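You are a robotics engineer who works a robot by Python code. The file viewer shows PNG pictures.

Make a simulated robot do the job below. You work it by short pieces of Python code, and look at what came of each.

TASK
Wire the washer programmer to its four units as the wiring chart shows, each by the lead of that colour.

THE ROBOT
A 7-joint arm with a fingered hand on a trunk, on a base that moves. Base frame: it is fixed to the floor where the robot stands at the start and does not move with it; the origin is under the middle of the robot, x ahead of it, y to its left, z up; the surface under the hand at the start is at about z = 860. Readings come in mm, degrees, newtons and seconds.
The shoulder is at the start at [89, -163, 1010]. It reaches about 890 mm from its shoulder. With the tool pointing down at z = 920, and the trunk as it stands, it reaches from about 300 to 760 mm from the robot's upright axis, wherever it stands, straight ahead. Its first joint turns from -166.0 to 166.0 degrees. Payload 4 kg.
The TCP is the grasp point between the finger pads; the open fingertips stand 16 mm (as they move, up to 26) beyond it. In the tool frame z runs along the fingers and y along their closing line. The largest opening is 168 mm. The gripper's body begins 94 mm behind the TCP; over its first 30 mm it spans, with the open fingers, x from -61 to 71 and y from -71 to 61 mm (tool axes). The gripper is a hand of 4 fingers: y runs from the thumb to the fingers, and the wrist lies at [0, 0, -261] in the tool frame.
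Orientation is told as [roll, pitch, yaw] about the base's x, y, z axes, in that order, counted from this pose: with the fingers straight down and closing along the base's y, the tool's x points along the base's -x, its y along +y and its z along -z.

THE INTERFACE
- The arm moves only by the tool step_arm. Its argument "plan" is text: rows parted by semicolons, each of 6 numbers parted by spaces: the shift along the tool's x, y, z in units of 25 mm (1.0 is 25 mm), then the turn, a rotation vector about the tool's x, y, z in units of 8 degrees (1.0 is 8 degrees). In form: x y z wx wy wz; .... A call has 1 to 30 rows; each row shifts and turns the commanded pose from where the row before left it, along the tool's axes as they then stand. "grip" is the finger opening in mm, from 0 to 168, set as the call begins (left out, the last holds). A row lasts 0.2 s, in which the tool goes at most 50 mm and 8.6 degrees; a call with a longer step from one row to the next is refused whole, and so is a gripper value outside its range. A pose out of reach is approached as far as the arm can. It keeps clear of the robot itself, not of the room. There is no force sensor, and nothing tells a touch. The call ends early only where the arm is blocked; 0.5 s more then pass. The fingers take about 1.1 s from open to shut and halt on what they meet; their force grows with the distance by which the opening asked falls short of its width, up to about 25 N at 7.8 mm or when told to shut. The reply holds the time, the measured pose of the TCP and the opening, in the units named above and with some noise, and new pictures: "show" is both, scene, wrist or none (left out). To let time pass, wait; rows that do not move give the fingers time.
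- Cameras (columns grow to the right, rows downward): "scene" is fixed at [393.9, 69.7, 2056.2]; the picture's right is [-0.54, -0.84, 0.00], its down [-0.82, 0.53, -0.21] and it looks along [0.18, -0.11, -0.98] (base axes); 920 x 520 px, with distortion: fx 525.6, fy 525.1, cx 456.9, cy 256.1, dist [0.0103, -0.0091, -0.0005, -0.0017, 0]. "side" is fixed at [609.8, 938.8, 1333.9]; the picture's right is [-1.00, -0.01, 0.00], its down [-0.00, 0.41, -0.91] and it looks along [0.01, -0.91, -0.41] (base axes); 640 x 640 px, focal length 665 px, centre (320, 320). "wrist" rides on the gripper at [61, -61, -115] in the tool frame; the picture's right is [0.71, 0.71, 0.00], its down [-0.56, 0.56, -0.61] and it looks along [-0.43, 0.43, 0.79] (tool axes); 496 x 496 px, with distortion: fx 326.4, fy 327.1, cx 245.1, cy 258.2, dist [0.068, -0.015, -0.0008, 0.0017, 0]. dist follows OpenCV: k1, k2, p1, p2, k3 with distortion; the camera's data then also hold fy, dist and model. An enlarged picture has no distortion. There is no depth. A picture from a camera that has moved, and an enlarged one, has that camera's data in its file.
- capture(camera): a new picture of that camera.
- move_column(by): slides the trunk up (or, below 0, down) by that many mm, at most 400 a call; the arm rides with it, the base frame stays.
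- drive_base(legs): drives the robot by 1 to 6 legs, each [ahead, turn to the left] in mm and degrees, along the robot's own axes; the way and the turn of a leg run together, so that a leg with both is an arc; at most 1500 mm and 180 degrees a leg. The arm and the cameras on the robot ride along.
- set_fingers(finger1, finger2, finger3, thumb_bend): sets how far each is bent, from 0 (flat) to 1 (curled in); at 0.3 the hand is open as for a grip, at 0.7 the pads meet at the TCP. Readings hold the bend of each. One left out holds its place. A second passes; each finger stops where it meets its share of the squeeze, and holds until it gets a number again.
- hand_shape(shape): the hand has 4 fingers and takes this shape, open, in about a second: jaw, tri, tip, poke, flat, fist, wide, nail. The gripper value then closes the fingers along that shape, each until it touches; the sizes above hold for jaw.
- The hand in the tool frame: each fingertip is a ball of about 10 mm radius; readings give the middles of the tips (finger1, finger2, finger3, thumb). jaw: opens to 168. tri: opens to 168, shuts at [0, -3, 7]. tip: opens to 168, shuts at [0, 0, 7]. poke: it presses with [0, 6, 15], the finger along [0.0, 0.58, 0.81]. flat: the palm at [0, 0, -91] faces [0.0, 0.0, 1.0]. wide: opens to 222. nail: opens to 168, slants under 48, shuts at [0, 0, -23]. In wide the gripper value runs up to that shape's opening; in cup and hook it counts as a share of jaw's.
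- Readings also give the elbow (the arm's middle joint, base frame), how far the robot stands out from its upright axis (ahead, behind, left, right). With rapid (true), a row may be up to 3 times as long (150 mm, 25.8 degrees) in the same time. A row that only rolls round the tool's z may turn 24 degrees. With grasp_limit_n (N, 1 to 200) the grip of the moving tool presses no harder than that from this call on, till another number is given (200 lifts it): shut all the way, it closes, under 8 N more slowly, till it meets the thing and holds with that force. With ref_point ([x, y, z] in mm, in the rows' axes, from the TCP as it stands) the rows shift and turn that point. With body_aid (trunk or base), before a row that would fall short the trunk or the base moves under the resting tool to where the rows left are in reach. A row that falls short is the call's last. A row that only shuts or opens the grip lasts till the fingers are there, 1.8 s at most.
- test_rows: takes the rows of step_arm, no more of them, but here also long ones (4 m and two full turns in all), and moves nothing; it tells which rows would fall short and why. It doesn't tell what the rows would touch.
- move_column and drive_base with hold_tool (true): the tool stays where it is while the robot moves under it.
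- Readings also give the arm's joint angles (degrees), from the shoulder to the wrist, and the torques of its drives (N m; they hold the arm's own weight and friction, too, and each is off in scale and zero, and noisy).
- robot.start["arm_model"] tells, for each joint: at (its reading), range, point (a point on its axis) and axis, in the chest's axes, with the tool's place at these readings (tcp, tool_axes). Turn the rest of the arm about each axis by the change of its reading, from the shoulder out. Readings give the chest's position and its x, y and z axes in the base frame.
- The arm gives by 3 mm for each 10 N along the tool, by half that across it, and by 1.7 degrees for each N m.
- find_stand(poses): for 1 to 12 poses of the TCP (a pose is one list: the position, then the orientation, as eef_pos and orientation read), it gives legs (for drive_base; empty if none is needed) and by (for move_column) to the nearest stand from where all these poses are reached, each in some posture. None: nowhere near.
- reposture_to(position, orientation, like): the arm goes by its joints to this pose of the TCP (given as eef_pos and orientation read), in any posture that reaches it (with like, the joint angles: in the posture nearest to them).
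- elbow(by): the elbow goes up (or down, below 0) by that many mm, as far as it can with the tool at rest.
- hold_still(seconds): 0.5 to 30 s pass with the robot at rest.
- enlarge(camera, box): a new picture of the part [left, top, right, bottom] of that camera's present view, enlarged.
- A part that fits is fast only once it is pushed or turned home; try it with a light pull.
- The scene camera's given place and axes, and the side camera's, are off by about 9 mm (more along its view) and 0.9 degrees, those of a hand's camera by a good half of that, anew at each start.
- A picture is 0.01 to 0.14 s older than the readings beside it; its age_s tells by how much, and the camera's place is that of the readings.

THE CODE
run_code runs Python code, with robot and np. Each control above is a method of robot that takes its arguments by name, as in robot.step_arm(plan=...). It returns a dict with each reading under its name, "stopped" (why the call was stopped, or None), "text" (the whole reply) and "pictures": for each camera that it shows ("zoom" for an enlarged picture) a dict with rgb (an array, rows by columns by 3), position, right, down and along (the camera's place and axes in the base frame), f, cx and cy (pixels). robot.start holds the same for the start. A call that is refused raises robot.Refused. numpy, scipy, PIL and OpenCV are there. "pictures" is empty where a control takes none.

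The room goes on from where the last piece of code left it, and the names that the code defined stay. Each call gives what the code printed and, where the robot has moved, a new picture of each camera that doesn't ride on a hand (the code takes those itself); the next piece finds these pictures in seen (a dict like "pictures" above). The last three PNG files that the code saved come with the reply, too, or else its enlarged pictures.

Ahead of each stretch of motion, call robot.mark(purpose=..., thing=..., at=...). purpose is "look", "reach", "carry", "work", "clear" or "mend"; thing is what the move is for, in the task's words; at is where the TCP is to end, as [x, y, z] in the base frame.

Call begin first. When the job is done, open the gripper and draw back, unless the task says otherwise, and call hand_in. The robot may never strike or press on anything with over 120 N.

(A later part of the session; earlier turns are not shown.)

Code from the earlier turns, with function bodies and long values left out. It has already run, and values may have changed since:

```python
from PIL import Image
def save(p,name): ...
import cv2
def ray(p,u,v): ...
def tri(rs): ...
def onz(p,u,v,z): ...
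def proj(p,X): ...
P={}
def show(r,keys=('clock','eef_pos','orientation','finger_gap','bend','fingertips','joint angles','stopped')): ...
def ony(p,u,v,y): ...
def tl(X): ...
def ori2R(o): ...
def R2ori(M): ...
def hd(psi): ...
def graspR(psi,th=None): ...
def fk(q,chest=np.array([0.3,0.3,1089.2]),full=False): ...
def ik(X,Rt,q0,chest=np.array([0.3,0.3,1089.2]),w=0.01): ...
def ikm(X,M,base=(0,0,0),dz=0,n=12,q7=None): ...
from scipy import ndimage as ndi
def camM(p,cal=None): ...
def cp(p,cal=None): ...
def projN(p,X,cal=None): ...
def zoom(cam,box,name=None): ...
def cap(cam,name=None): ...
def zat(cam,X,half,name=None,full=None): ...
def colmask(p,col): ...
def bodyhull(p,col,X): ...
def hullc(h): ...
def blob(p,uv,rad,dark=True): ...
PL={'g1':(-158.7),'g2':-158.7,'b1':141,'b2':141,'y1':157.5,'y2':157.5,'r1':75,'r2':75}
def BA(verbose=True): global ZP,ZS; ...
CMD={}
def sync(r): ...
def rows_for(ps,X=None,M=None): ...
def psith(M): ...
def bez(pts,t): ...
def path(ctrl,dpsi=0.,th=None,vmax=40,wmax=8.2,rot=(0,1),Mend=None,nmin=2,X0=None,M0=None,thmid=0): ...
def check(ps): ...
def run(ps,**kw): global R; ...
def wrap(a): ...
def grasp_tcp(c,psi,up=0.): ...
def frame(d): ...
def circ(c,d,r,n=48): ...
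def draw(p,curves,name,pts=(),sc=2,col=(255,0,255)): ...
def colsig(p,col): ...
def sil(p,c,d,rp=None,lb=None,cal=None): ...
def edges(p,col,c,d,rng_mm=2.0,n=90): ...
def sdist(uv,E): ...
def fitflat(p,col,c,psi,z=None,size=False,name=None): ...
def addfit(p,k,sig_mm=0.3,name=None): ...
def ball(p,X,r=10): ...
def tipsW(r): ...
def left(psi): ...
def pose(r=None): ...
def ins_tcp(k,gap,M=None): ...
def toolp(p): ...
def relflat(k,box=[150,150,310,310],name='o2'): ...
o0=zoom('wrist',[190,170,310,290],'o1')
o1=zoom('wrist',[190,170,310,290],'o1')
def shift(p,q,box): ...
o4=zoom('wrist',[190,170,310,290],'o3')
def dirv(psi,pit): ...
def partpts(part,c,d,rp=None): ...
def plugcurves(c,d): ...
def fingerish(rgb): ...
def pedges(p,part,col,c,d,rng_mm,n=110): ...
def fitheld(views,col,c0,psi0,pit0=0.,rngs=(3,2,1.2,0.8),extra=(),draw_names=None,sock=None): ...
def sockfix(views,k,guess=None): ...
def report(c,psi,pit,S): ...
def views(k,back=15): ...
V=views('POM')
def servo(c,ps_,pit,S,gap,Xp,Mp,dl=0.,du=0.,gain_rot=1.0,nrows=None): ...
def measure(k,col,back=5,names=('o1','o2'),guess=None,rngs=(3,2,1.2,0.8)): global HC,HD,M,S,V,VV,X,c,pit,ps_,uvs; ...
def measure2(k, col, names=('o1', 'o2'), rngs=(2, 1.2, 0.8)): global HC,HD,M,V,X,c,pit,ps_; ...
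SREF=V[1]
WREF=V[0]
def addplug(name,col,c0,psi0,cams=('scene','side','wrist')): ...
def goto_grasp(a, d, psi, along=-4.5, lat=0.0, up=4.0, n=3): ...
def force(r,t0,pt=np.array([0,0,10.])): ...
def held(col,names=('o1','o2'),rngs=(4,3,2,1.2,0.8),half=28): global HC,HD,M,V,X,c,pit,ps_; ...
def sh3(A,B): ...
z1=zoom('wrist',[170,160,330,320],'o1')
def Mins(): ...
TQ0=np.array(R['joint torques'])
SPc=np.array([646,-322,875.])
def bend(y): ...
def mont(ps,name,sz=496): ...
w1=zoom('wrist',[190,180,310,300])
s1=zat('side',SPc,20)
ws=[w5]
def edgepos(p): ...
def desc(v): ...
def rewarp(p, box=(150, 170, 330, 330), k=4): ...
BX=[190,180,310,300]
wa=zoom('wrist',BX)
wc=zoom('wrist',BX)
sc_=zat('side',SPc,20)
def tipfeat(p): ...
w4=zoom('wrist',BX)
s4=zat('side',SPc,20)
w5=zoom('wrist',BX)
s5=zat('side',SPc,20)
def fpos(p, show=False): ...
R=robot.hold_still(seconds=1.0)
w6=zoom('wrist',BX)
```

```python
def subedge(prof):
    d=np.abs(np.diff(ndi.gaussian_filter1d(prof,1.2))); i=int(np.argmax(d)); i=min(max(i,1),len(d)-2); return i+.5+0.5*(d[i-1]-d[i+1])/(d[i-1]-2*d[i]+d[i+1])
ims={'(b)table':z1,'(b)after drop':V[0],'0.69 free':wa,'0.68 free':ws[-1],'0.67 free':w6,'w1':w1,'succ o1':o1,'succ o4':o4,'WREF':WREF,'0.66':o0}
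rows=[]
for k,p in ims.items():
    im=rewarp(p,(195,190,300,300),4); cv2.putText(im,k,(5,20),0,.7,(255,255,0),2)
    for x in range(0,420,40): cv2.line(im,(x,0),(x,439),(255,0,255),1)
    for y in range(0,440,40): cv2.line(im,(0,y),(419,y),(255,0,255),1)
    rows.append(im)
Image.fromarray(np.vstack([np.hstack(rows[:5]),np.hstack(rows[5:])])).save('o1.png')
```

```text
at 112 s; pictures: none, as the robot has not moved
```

View /workdir/runs/start0/o1.png

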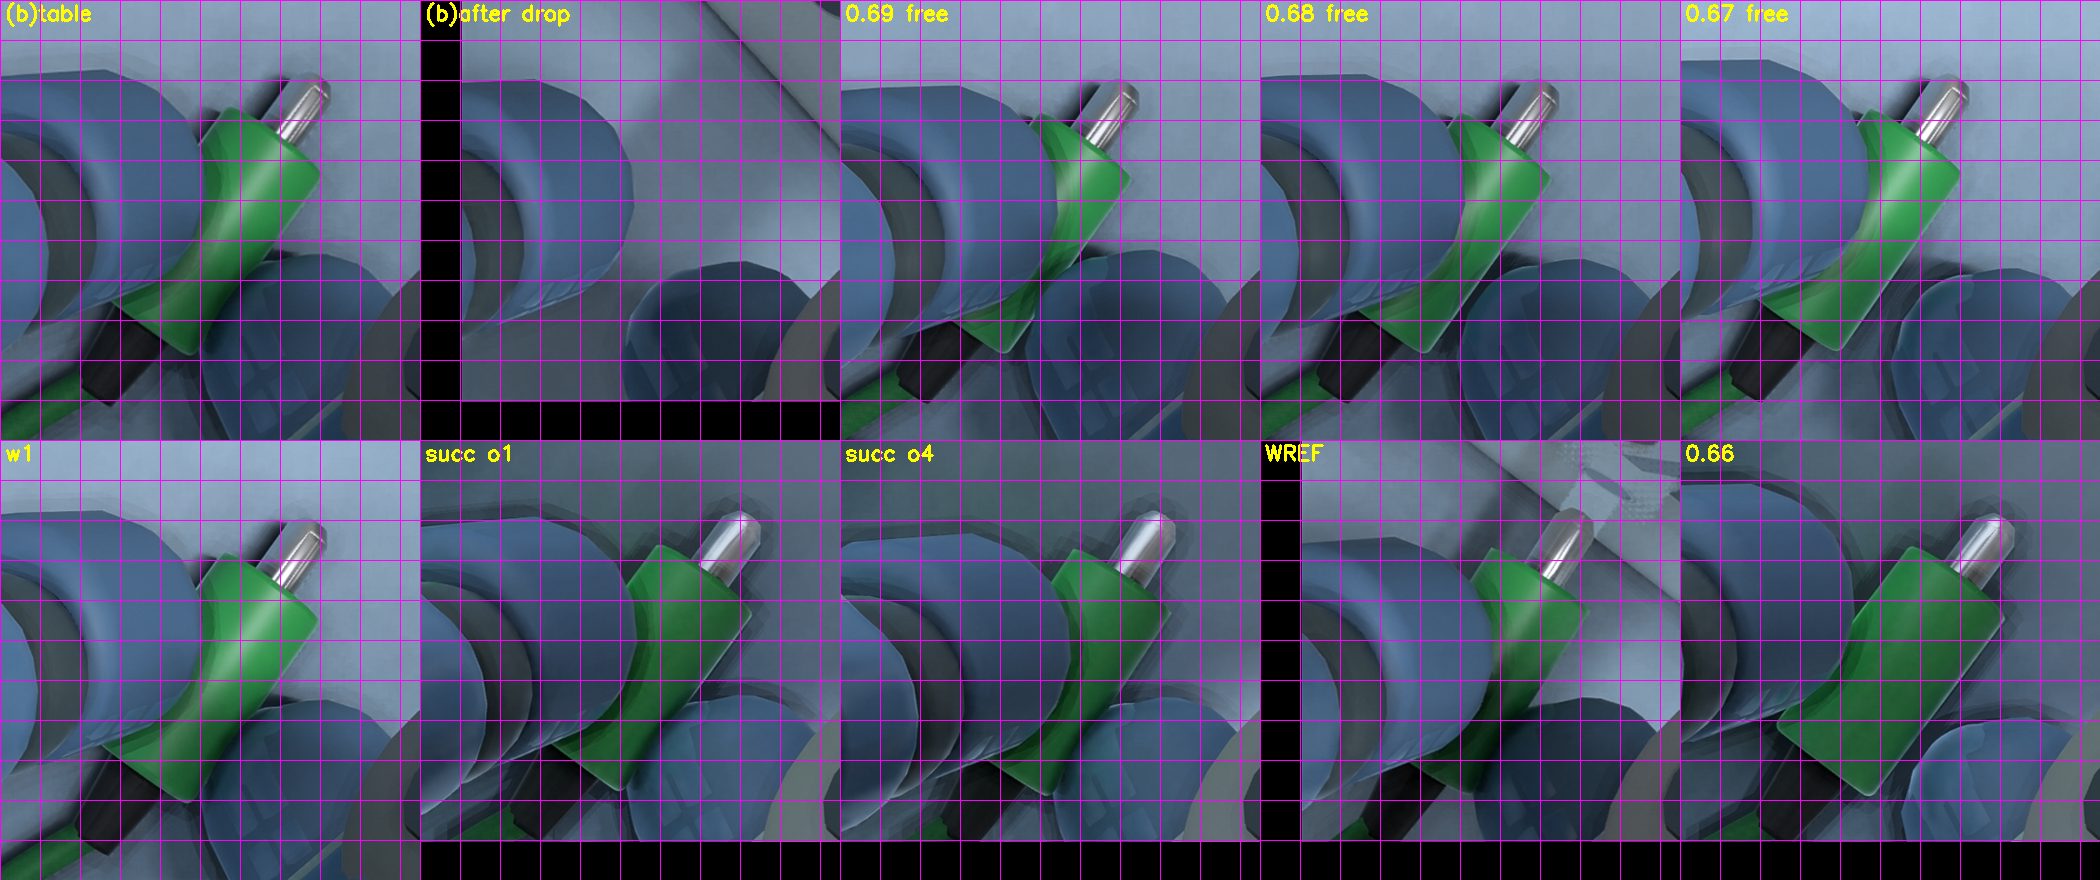

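```python
a,d=relflat('g1',[170,160,330,320],None); P['g1']=a[0]; PL['g1']=a[1]
robot.mark(purpose='mend',thing='green lead plug',at=(CMD['X']+[0,0,-7]).tolist())
lat=-(d@left(a[1])+0.9)
run([(CMD['X']+left(a[1])*lat+[0,0,1.5],CMD['M'])])
R=robot.set_fingers(finger2=0.692,thumb_bend=0.6915); print(R['fingertips'])
wa=zoom('wrist',BX)
run([(CMD['X']+[0,0,-5.],CMD['M']),(CMD['X']+[0,0,-9.0],CMD['M'])]); print(R['fingertips'],force(R,TQ0))
wb_=zoom('wrist',BX); sb=zat('side',SPc,20); print(toolp(wb_)[0])
robot.mark(purpose='carry',thing='green lead plug',at=(CMD['X']+[0,0,10]).tolist())
run([(CMD['X']+[0,0,10.],CMD['M'])]); print(R['fingertips'])
w4=zoom('wrist',BX); s4=zat('side',SPc,20)
R=robot.hold_still(seconds=0.5); print(R['clock'],R['fingertips'])
w5=zoom('wrist',BX); s5=zat('side',SPc,20)
mont([wb_,w4,w5],'o1',600); mont([sb,s4,s5],'o2',600)
```

```text
g1 [ 646.78 -313.86  869.27] 54.6 (60, 0.034846016996855134) pinch rel: along -2.5 left -1.9 up 10.4 psi tool 52.8 tcp [ 644.68 -319.95  885.67]
t 112.7 pos [641.8, -318.2, 886.3] err [-1.15, 1.21, -0.69] [-0.21, 0.05, -0.25] q [52.8, -0.4, 41.4, 91.9, -46.6, 45.4, 19.3] stopped None
[[-22.9, -0.3, -52.0], [0.4, 12.0, 7.1], [-20.4, 0.8, -25.2], [-0.4, -11.3, 6.6]]
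t 114.5 pos [642.7, -318.9, 880.4] err [-0.25, 0.51, 2.41] [-0.18, -0.07, -0.21] q [52.8, -0.4, 42.0, 92.2, -46.0, 44.7, 18.4] stopped None
[[-22.9, -0.3, -52.0], [0.4, 12.0, 7.1], [-20.4, 0.8, -25.2], [-0.4, -11.3, 6.6]] [0.6 0.7 5.9]
[ 642.33 -320.48  882.13]
t 115.3 pos [640.9, -320.2, 887.6] err [-2.05, -0.79, -0.39] [-0.16, 0.12, -0.3] q [52.7, -0.2, 41.3, 91.6, -46.9, 45.8, 19.7] stopped None
[[-22.9, -0.3, -52.0], [-0.5, 11.0, 7.8], [-20.4, 0.8, -25.2], [0.3, -11.8, 6.4]]
115.8 [[-22.9, -0.3, -52.0], [-0.5, 11.0, 7.8], [-20.4, 0.8, -25.2], [-0.3, -11.8, 7.4]]
at 116 s; pictures: scene, side, o1.png, o2.png
```

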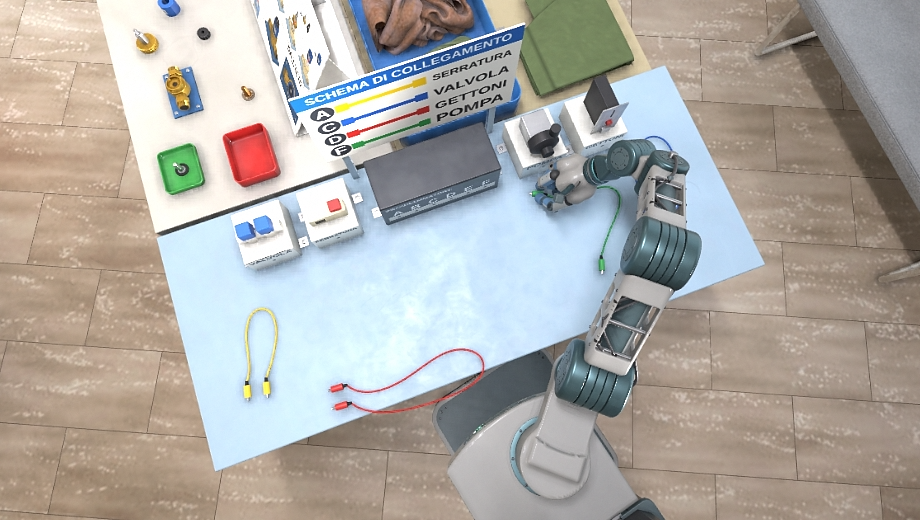

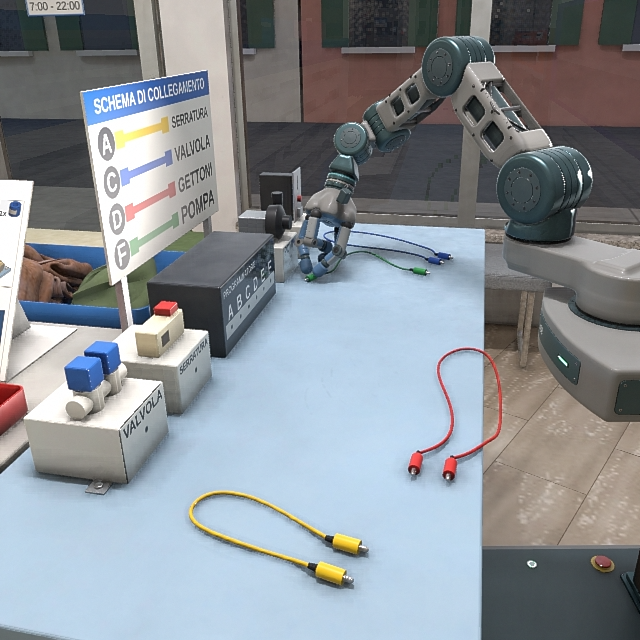

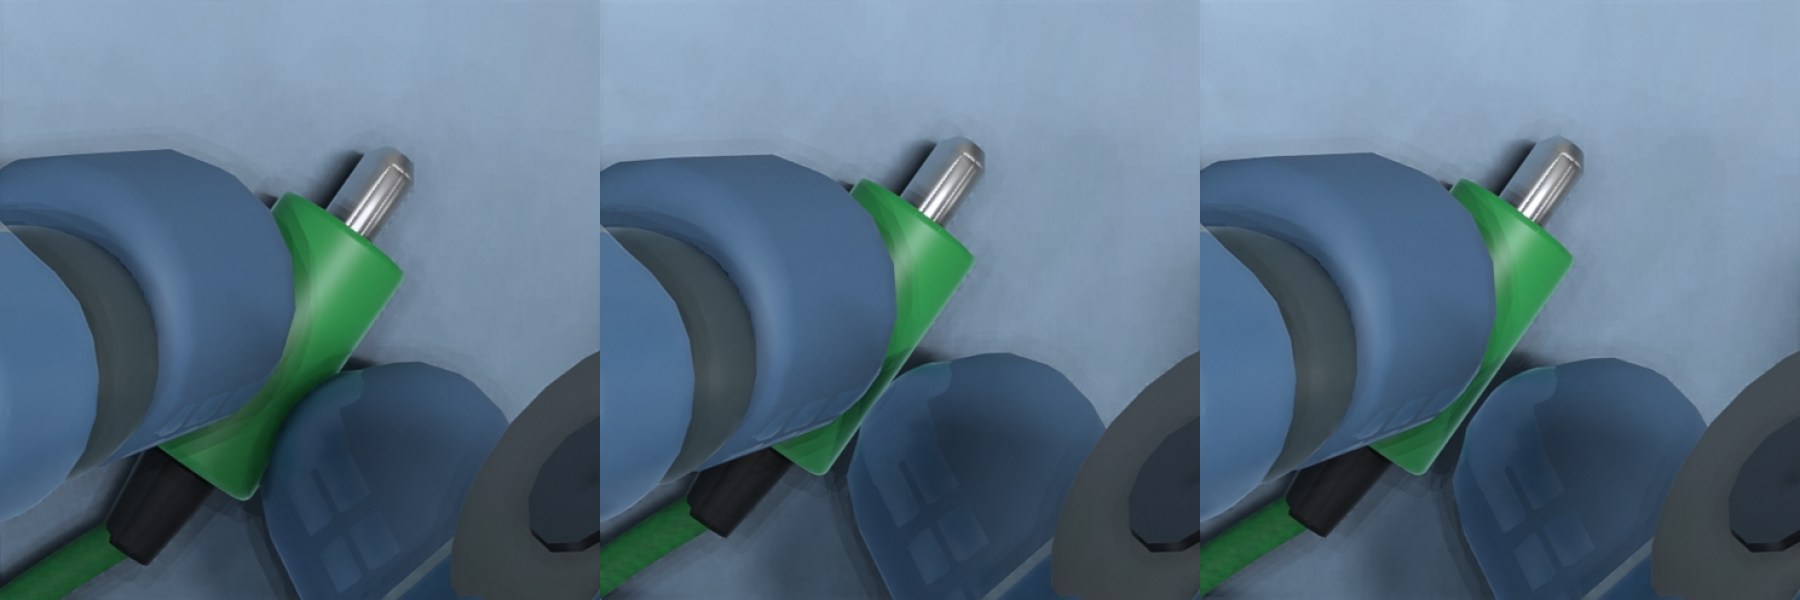

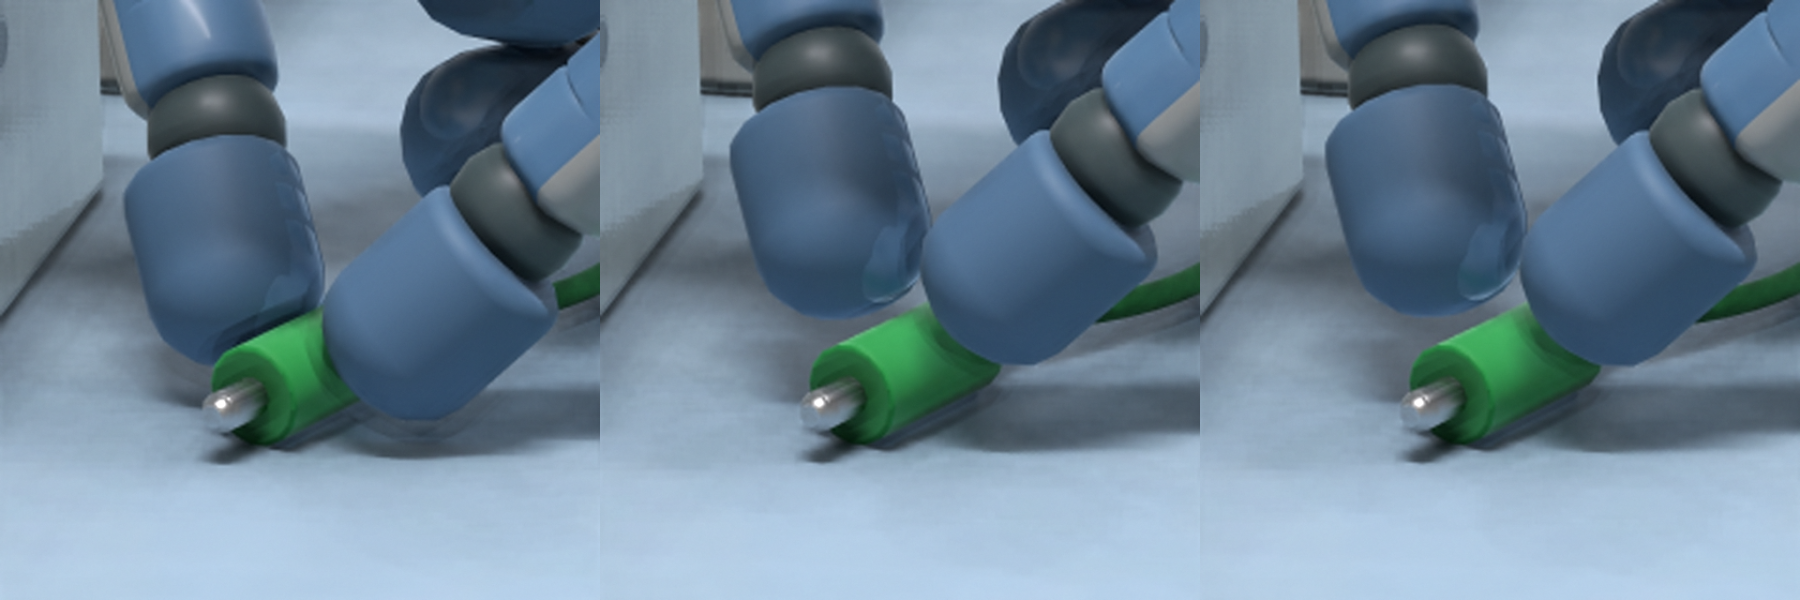

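```python
Xr,Mr=toolp(WREF); print(Xr,psith(Mr))
cr,psr,pitr=fitheld([WREF,SREF],'g',Xr+Mr@np.array([1,2,15.]),-12.4,0.,rngs=(4,3,2,1.2,.8))
print(Mr.T@(cr-Xr),psr,pitr)
tips=[Xr+Mr@np.array(t) for t in ([0,-9.5,7],[0,14,7.5])]
draw(SREF,[ball(SREF,t,10) for t in tips]+plugcurves(cr,dirv(psr,pitr)),'o1',pts=tips,sc=1.5 and 2)
Xv,Mv=toolp(V[0]); tips=[Xv+Mv@np.array(t) for t in ([0,-12.2,7],[0,14,6.5])]
draw(V[1],[ball(V[1],t,10) for t in tips],'o2',pts=tips,sc=2)
```

```text
[ 654.68 -342.68  914.4 ] (np.float64(-17.24100407715346), np.float64(30.501050657092758))
edges [('wrist', 'body', 72), ('wrist', 'boot', 27), ('side', 'body', 19), ('side', 'boot', 23)] med res 0.079 rp 6.54
[ 1.37  1.34 15.33] -12.205199251092132 0.3194914830782326
at 116 s; pictures: o1.png, o2.png
```

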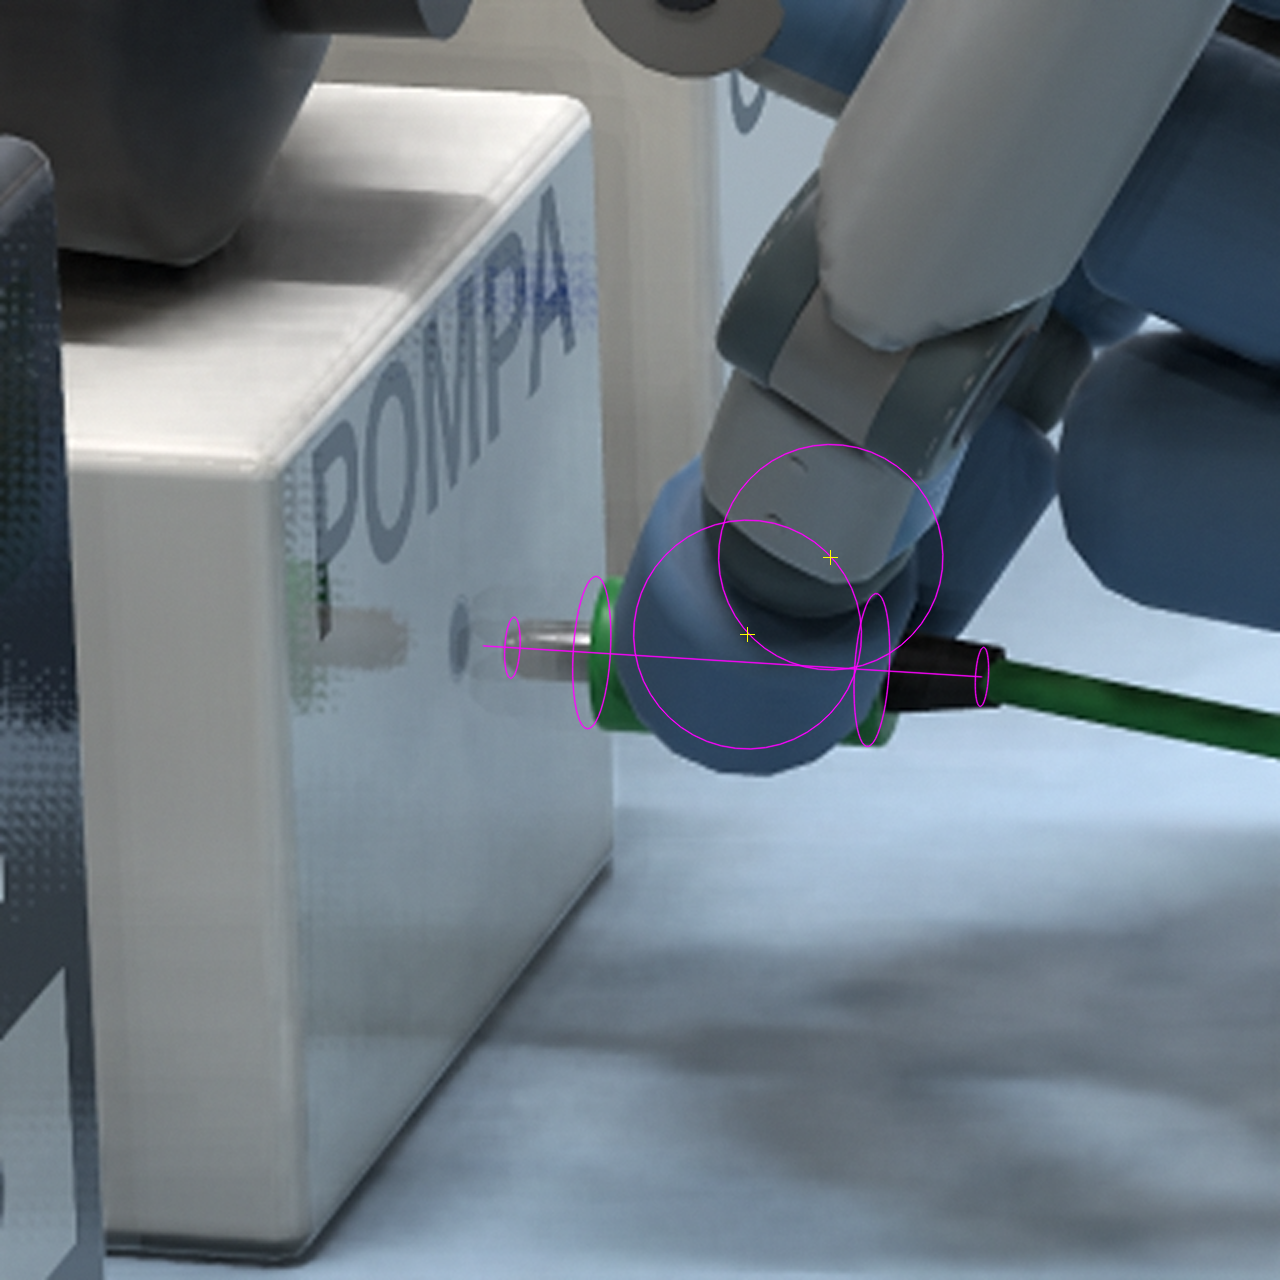

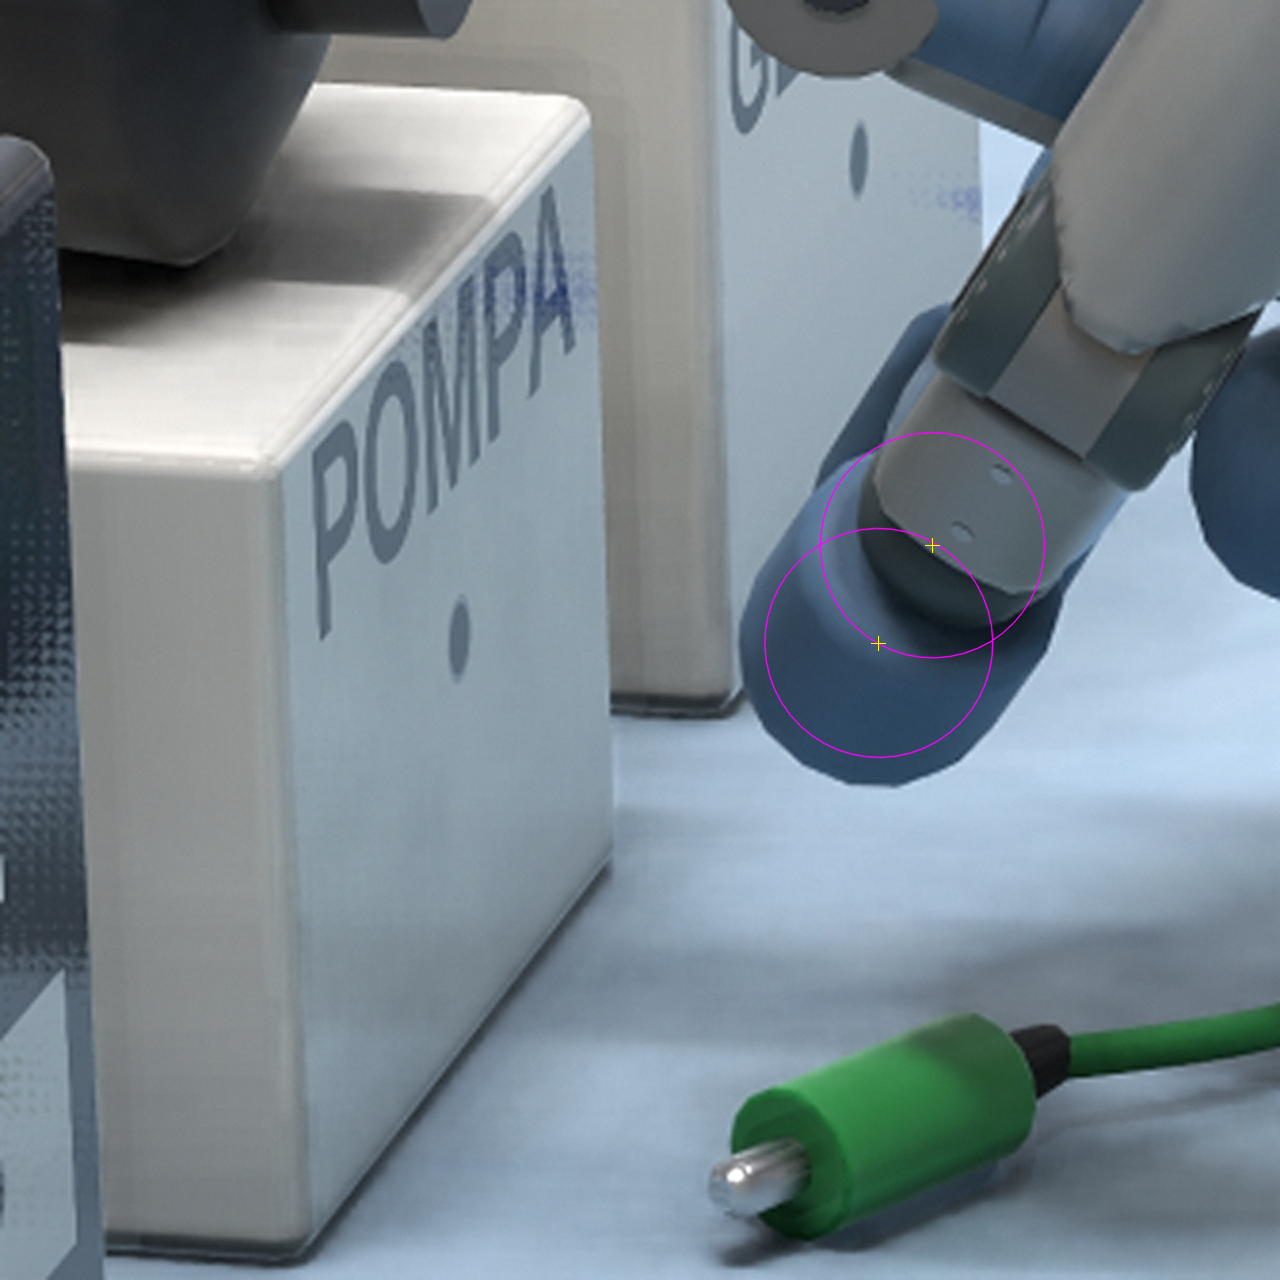

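```python
robot.mark(purpose='mend',thing='green lead plug',at=(CMD['X']+[0,0,-9]).tolist())
R=robot.set_fingers(finger2=0.675,thumb_bend=0.655); print(R['fingertips'])
a,d=relflat('g1',[170,160,330,320],None); P['g1']=a[0]; PL['g1']=a[1]
ps=goto_grasp(a,d,a[1]-0.5,along=-3.5,lat=-0.3,up=3.6,n=2); ps[0]=(np.r_[ps[0][0][:2],CMD['X'][2]-1.5],ps[0][1])
run(ps,grasp_limit_n=6); print(R['fingertips'],force(R,TQ0))
a,d=relflat('g1',[170,160,330,320],None)
TQ1=np.array(R['joint torques'])
wa=zoom('wrist',BX); sa=zat('side',SPc,20)
R=robot.set_fingers(thumb_bend=0.70); print(R['clock'],R['fingertips'],R['bend'],force(R,TQ1))
wb_=zoom('wrist',BX); sb=zat('side',SPc,20); print(toolp(wb_)[0])
mont([wa,wb_,o1],'o1',600); mont([sa,sb],'o2',600)
```

```text
[[-22.9, -0.3, -52.0], [0.0, 15.1, 7.1], [-20.4, 0.8, -25.2], [-0.6, -20.2, 7.5]]
g1 [ 645.81 -314.58  869.27] 54.0 (71, 0.05464604735522878) pinch rel: along -3.2 left -1.2 up 13.1 psi tool 52.7 tcp [ 642.66 -320.85  888.36]
t 117.3 pos [641.7, -318.5, 878.5] err [-0.37, 0.59, 0.05] [-0.13, -0.01, 0.13] q [52.7, -0.4, 42.7, 91.5, -46.1, 45.2, 17.9] stopped None
[[-22.9, -0.3, -52.0], [-0.3, 15.9, 5.5], [-20.4, 0.8, -25.2], [-0.6, -20.2, 7.5]] [0.5 0.  1. ]
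g1 [ 645.97 -315.19  869.27] 55.0 (90, 0.10188885320935588) pinch rel: along -2.7 left -0.3 up 4.2 psi tool 53.6 tcp [ 642.48 -320.49  879.38]
118.5 [[-22.9, -0.3, -52.0], [-0.3, 15.9, 5.5], [-20.4, 0.8, -25.2], [0.4, -15.6, 7.1]] [1.0, 0.67, 0.72, 0.67] [-0.2  0.1 -0.9]
[ 642.32 -320.4   879.46]
at 119 s; pictures: scene, side, o1.png, o2.png
```

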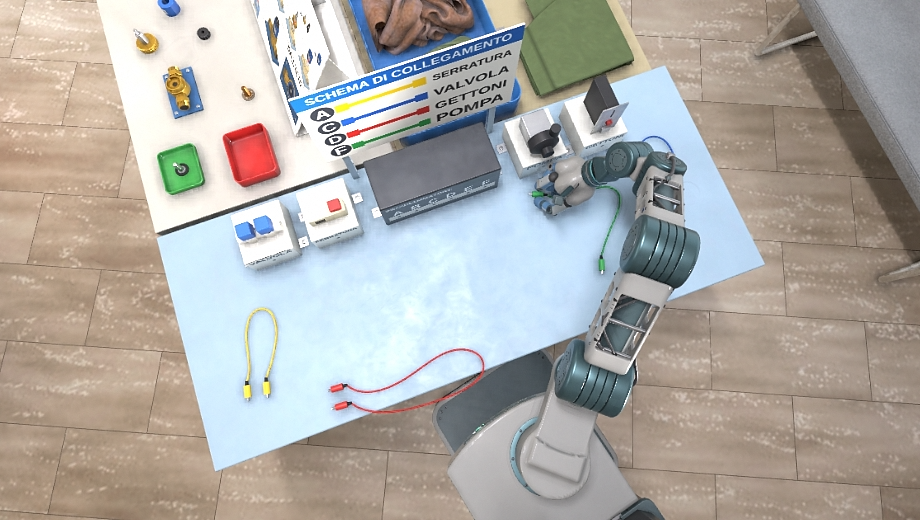

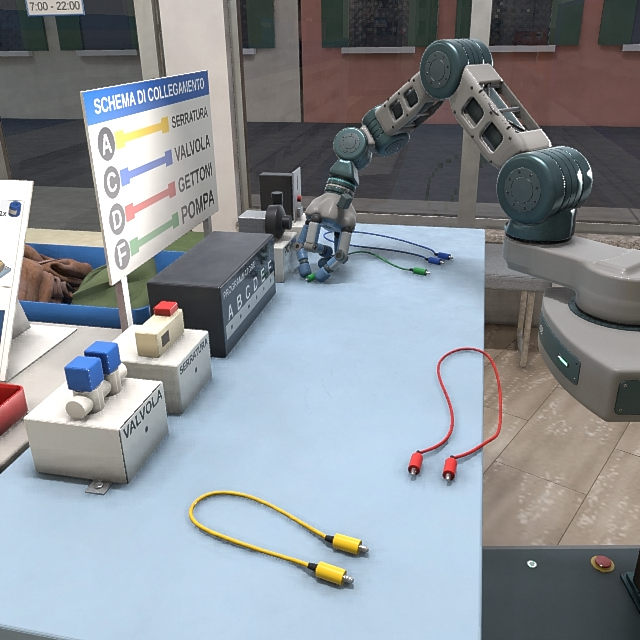

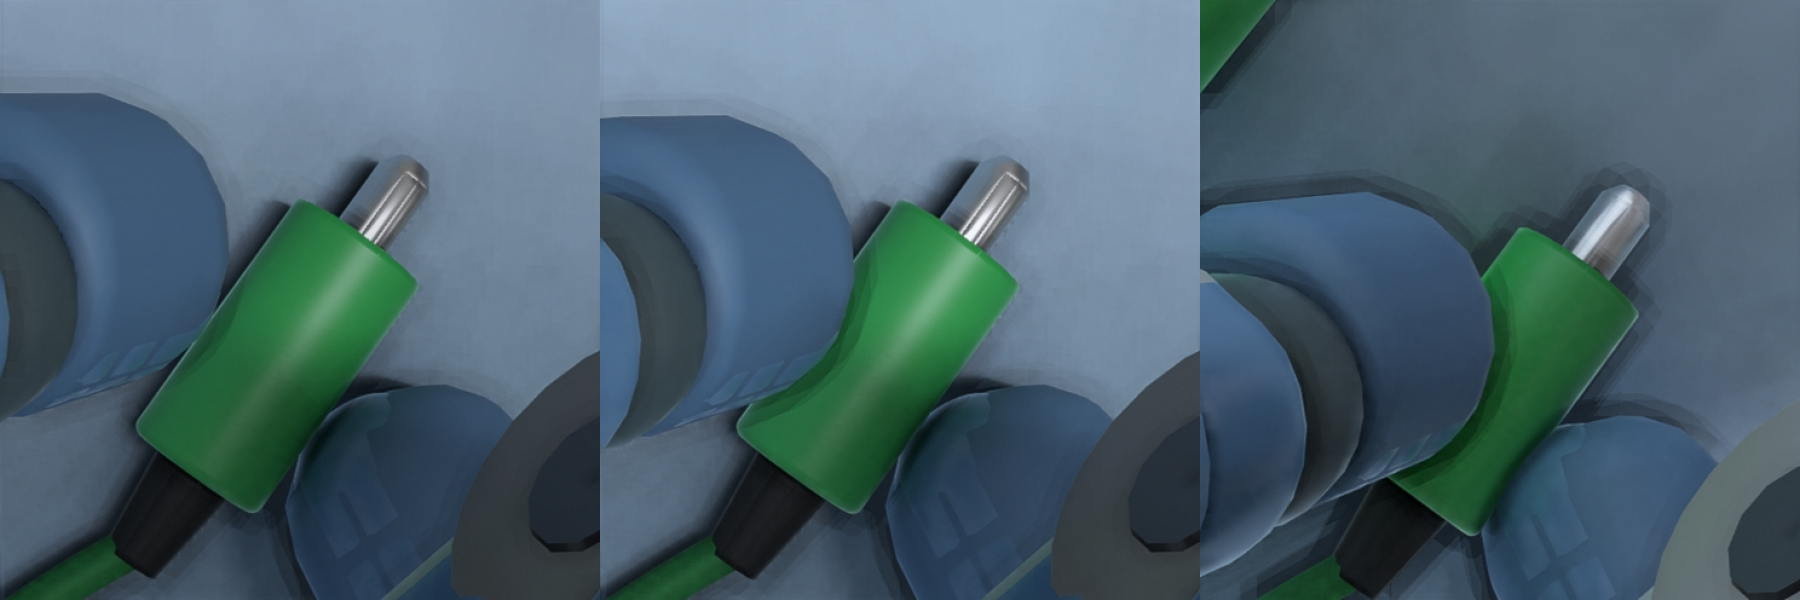

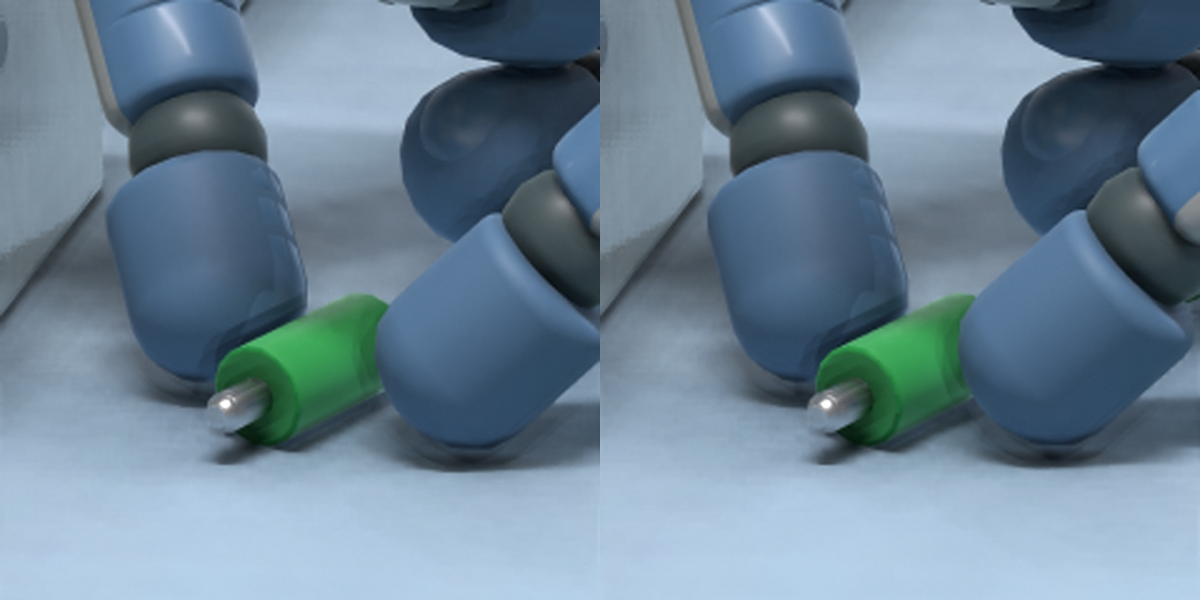

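```python
seq=[wb_]; seqs=[sb]
for i in range(2):
    R=robot.hold_still(seconds=0.5); print(R['clock'],R['fingertips'],R['bend'],force(R,TQ1))
    seq.append(zoom('wrist',BX)); seqs.append(zat('side',SPc,20))
mont(seq,'o1',600); mont(seqs,'o2',600)
```

```text
119.0 [[-22.9, -0.3, -52.0], [-0.3, 15.9, 5.5], [-20.4, 0.8, -25.2], [-1.1, -15.2, 6.8]] [1.0, 0.67, 0.72, 0.67] [-0.2 -0.  -0.9]
119.5 [[-22.9, -0.3, -52.0], [-0.3, 15.9, 5.5], [-20.4, 0.8, -25.2], [-0.1, -14.5, 7.4]] [1.0, 0.67, 0.72, 0.68] [-0.6  0.1 -0.4]
at 120 s; pictures: scene, side, o1.png, o2.png
```

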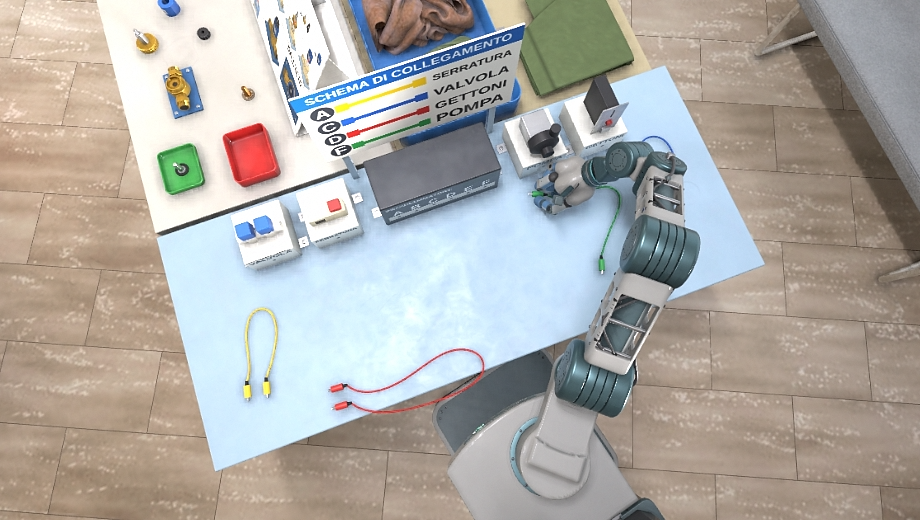

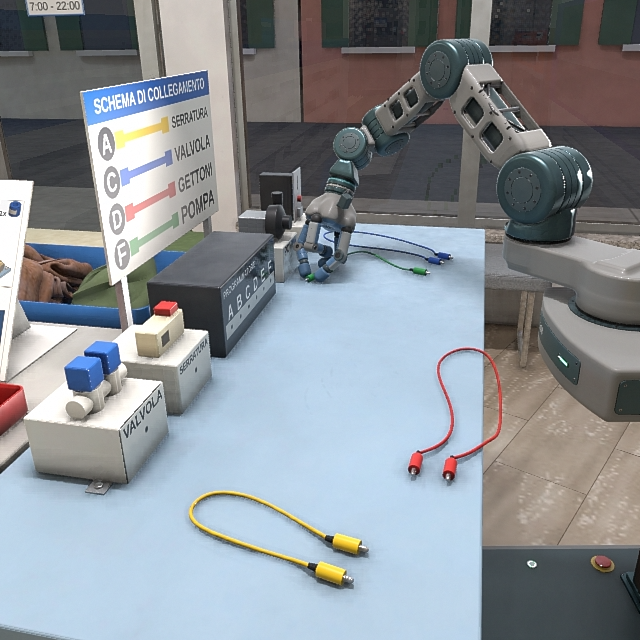

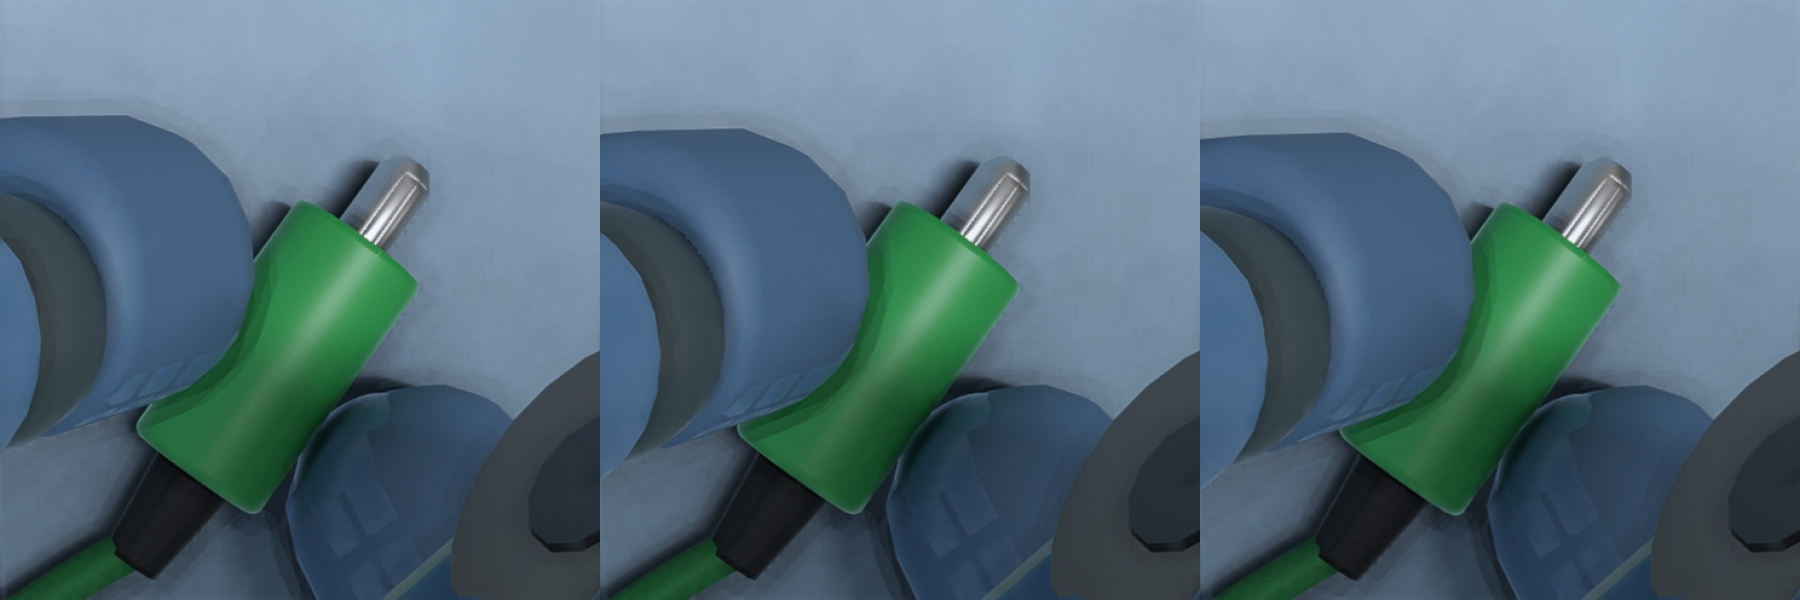

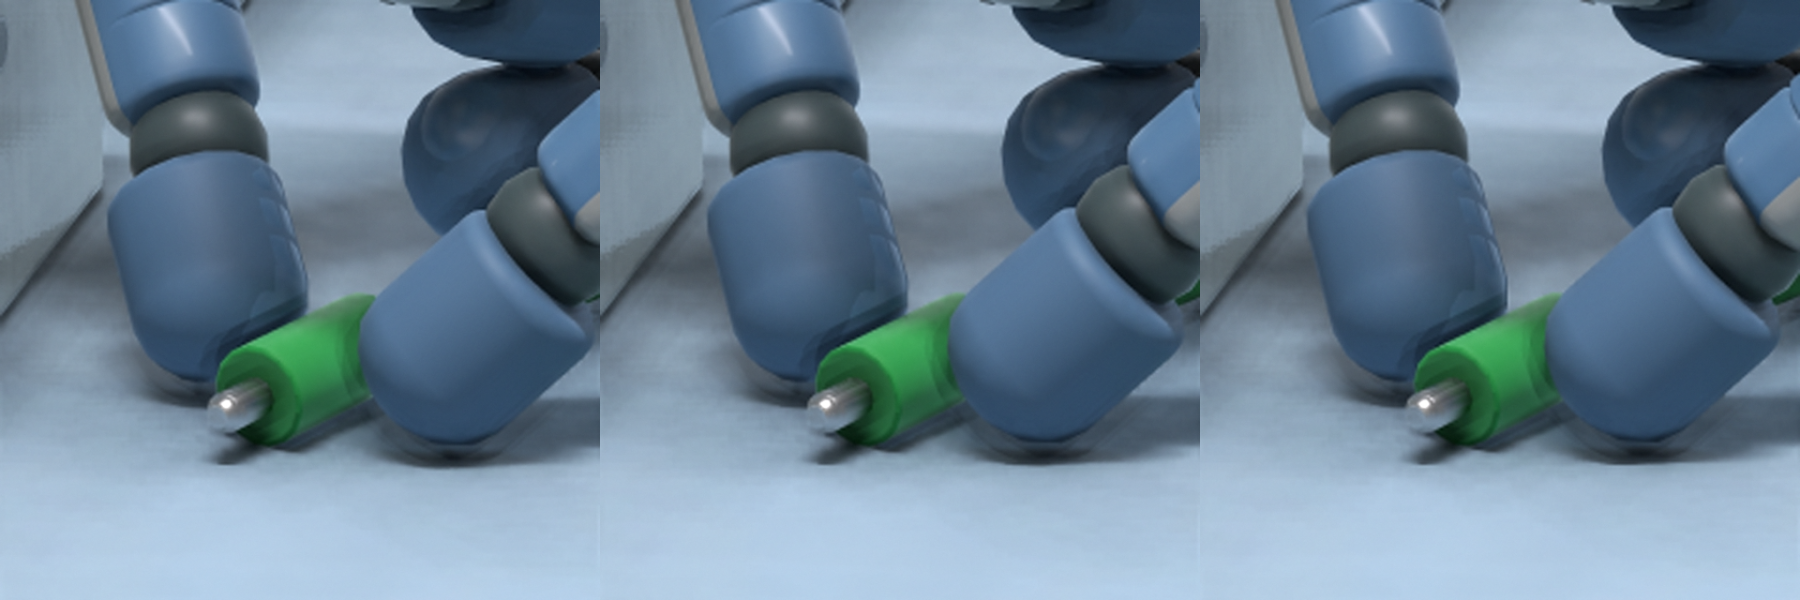

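```python
seq=[]; seqs=[]
for i in range(3):
    R=robot.hold_still(seconds=0.7); print(R['clock'],R['fingertips'],R['bend'],force(R,TQ1))
    seq.append(zoom('wrist',BX)); seqs.append(zat('side',SPc,20)); print(toolp(seq[-1])[0])
mont(seq,'o1',600); mont(seqs,'o2',600)
```

```text
120.2 [[-22.9, -0.3, -52.0], [-0.3, 15.9, 5.5], [-20.4, 0.8, -25.2], [-0.1, -14.5, 7.4]] [1.0, 0.67, 0.72, 0.68] [-0.4  0.1 -0.4]
[ 642.22 -320.38  879.56]
120.9 [[-22.9, -0.3, -52.0], [-0.3, 15.9, 5.5], [-20.4, 0.8, -25.2], [-0.1, -14.5, 7.4]] [1.0, 0.67, 0.72, 0.68] [-0.5  0.1 -0.4]
[ 642.22 -320.38  879.56]
121.6 [[-22.9, -0.3, -52.0], [-0.3, 15.9, 5.5], [-20.4, 0.8, -25.2], [-0.1, -14.5, 7.4]] [1.0, 0.67, 0.72, 0.68] [-0.4  0.1 -0.5]
[ 642.21 -320.38  879.55]
at 122 s; pictures: scene, side, o1.png, o2.png
```

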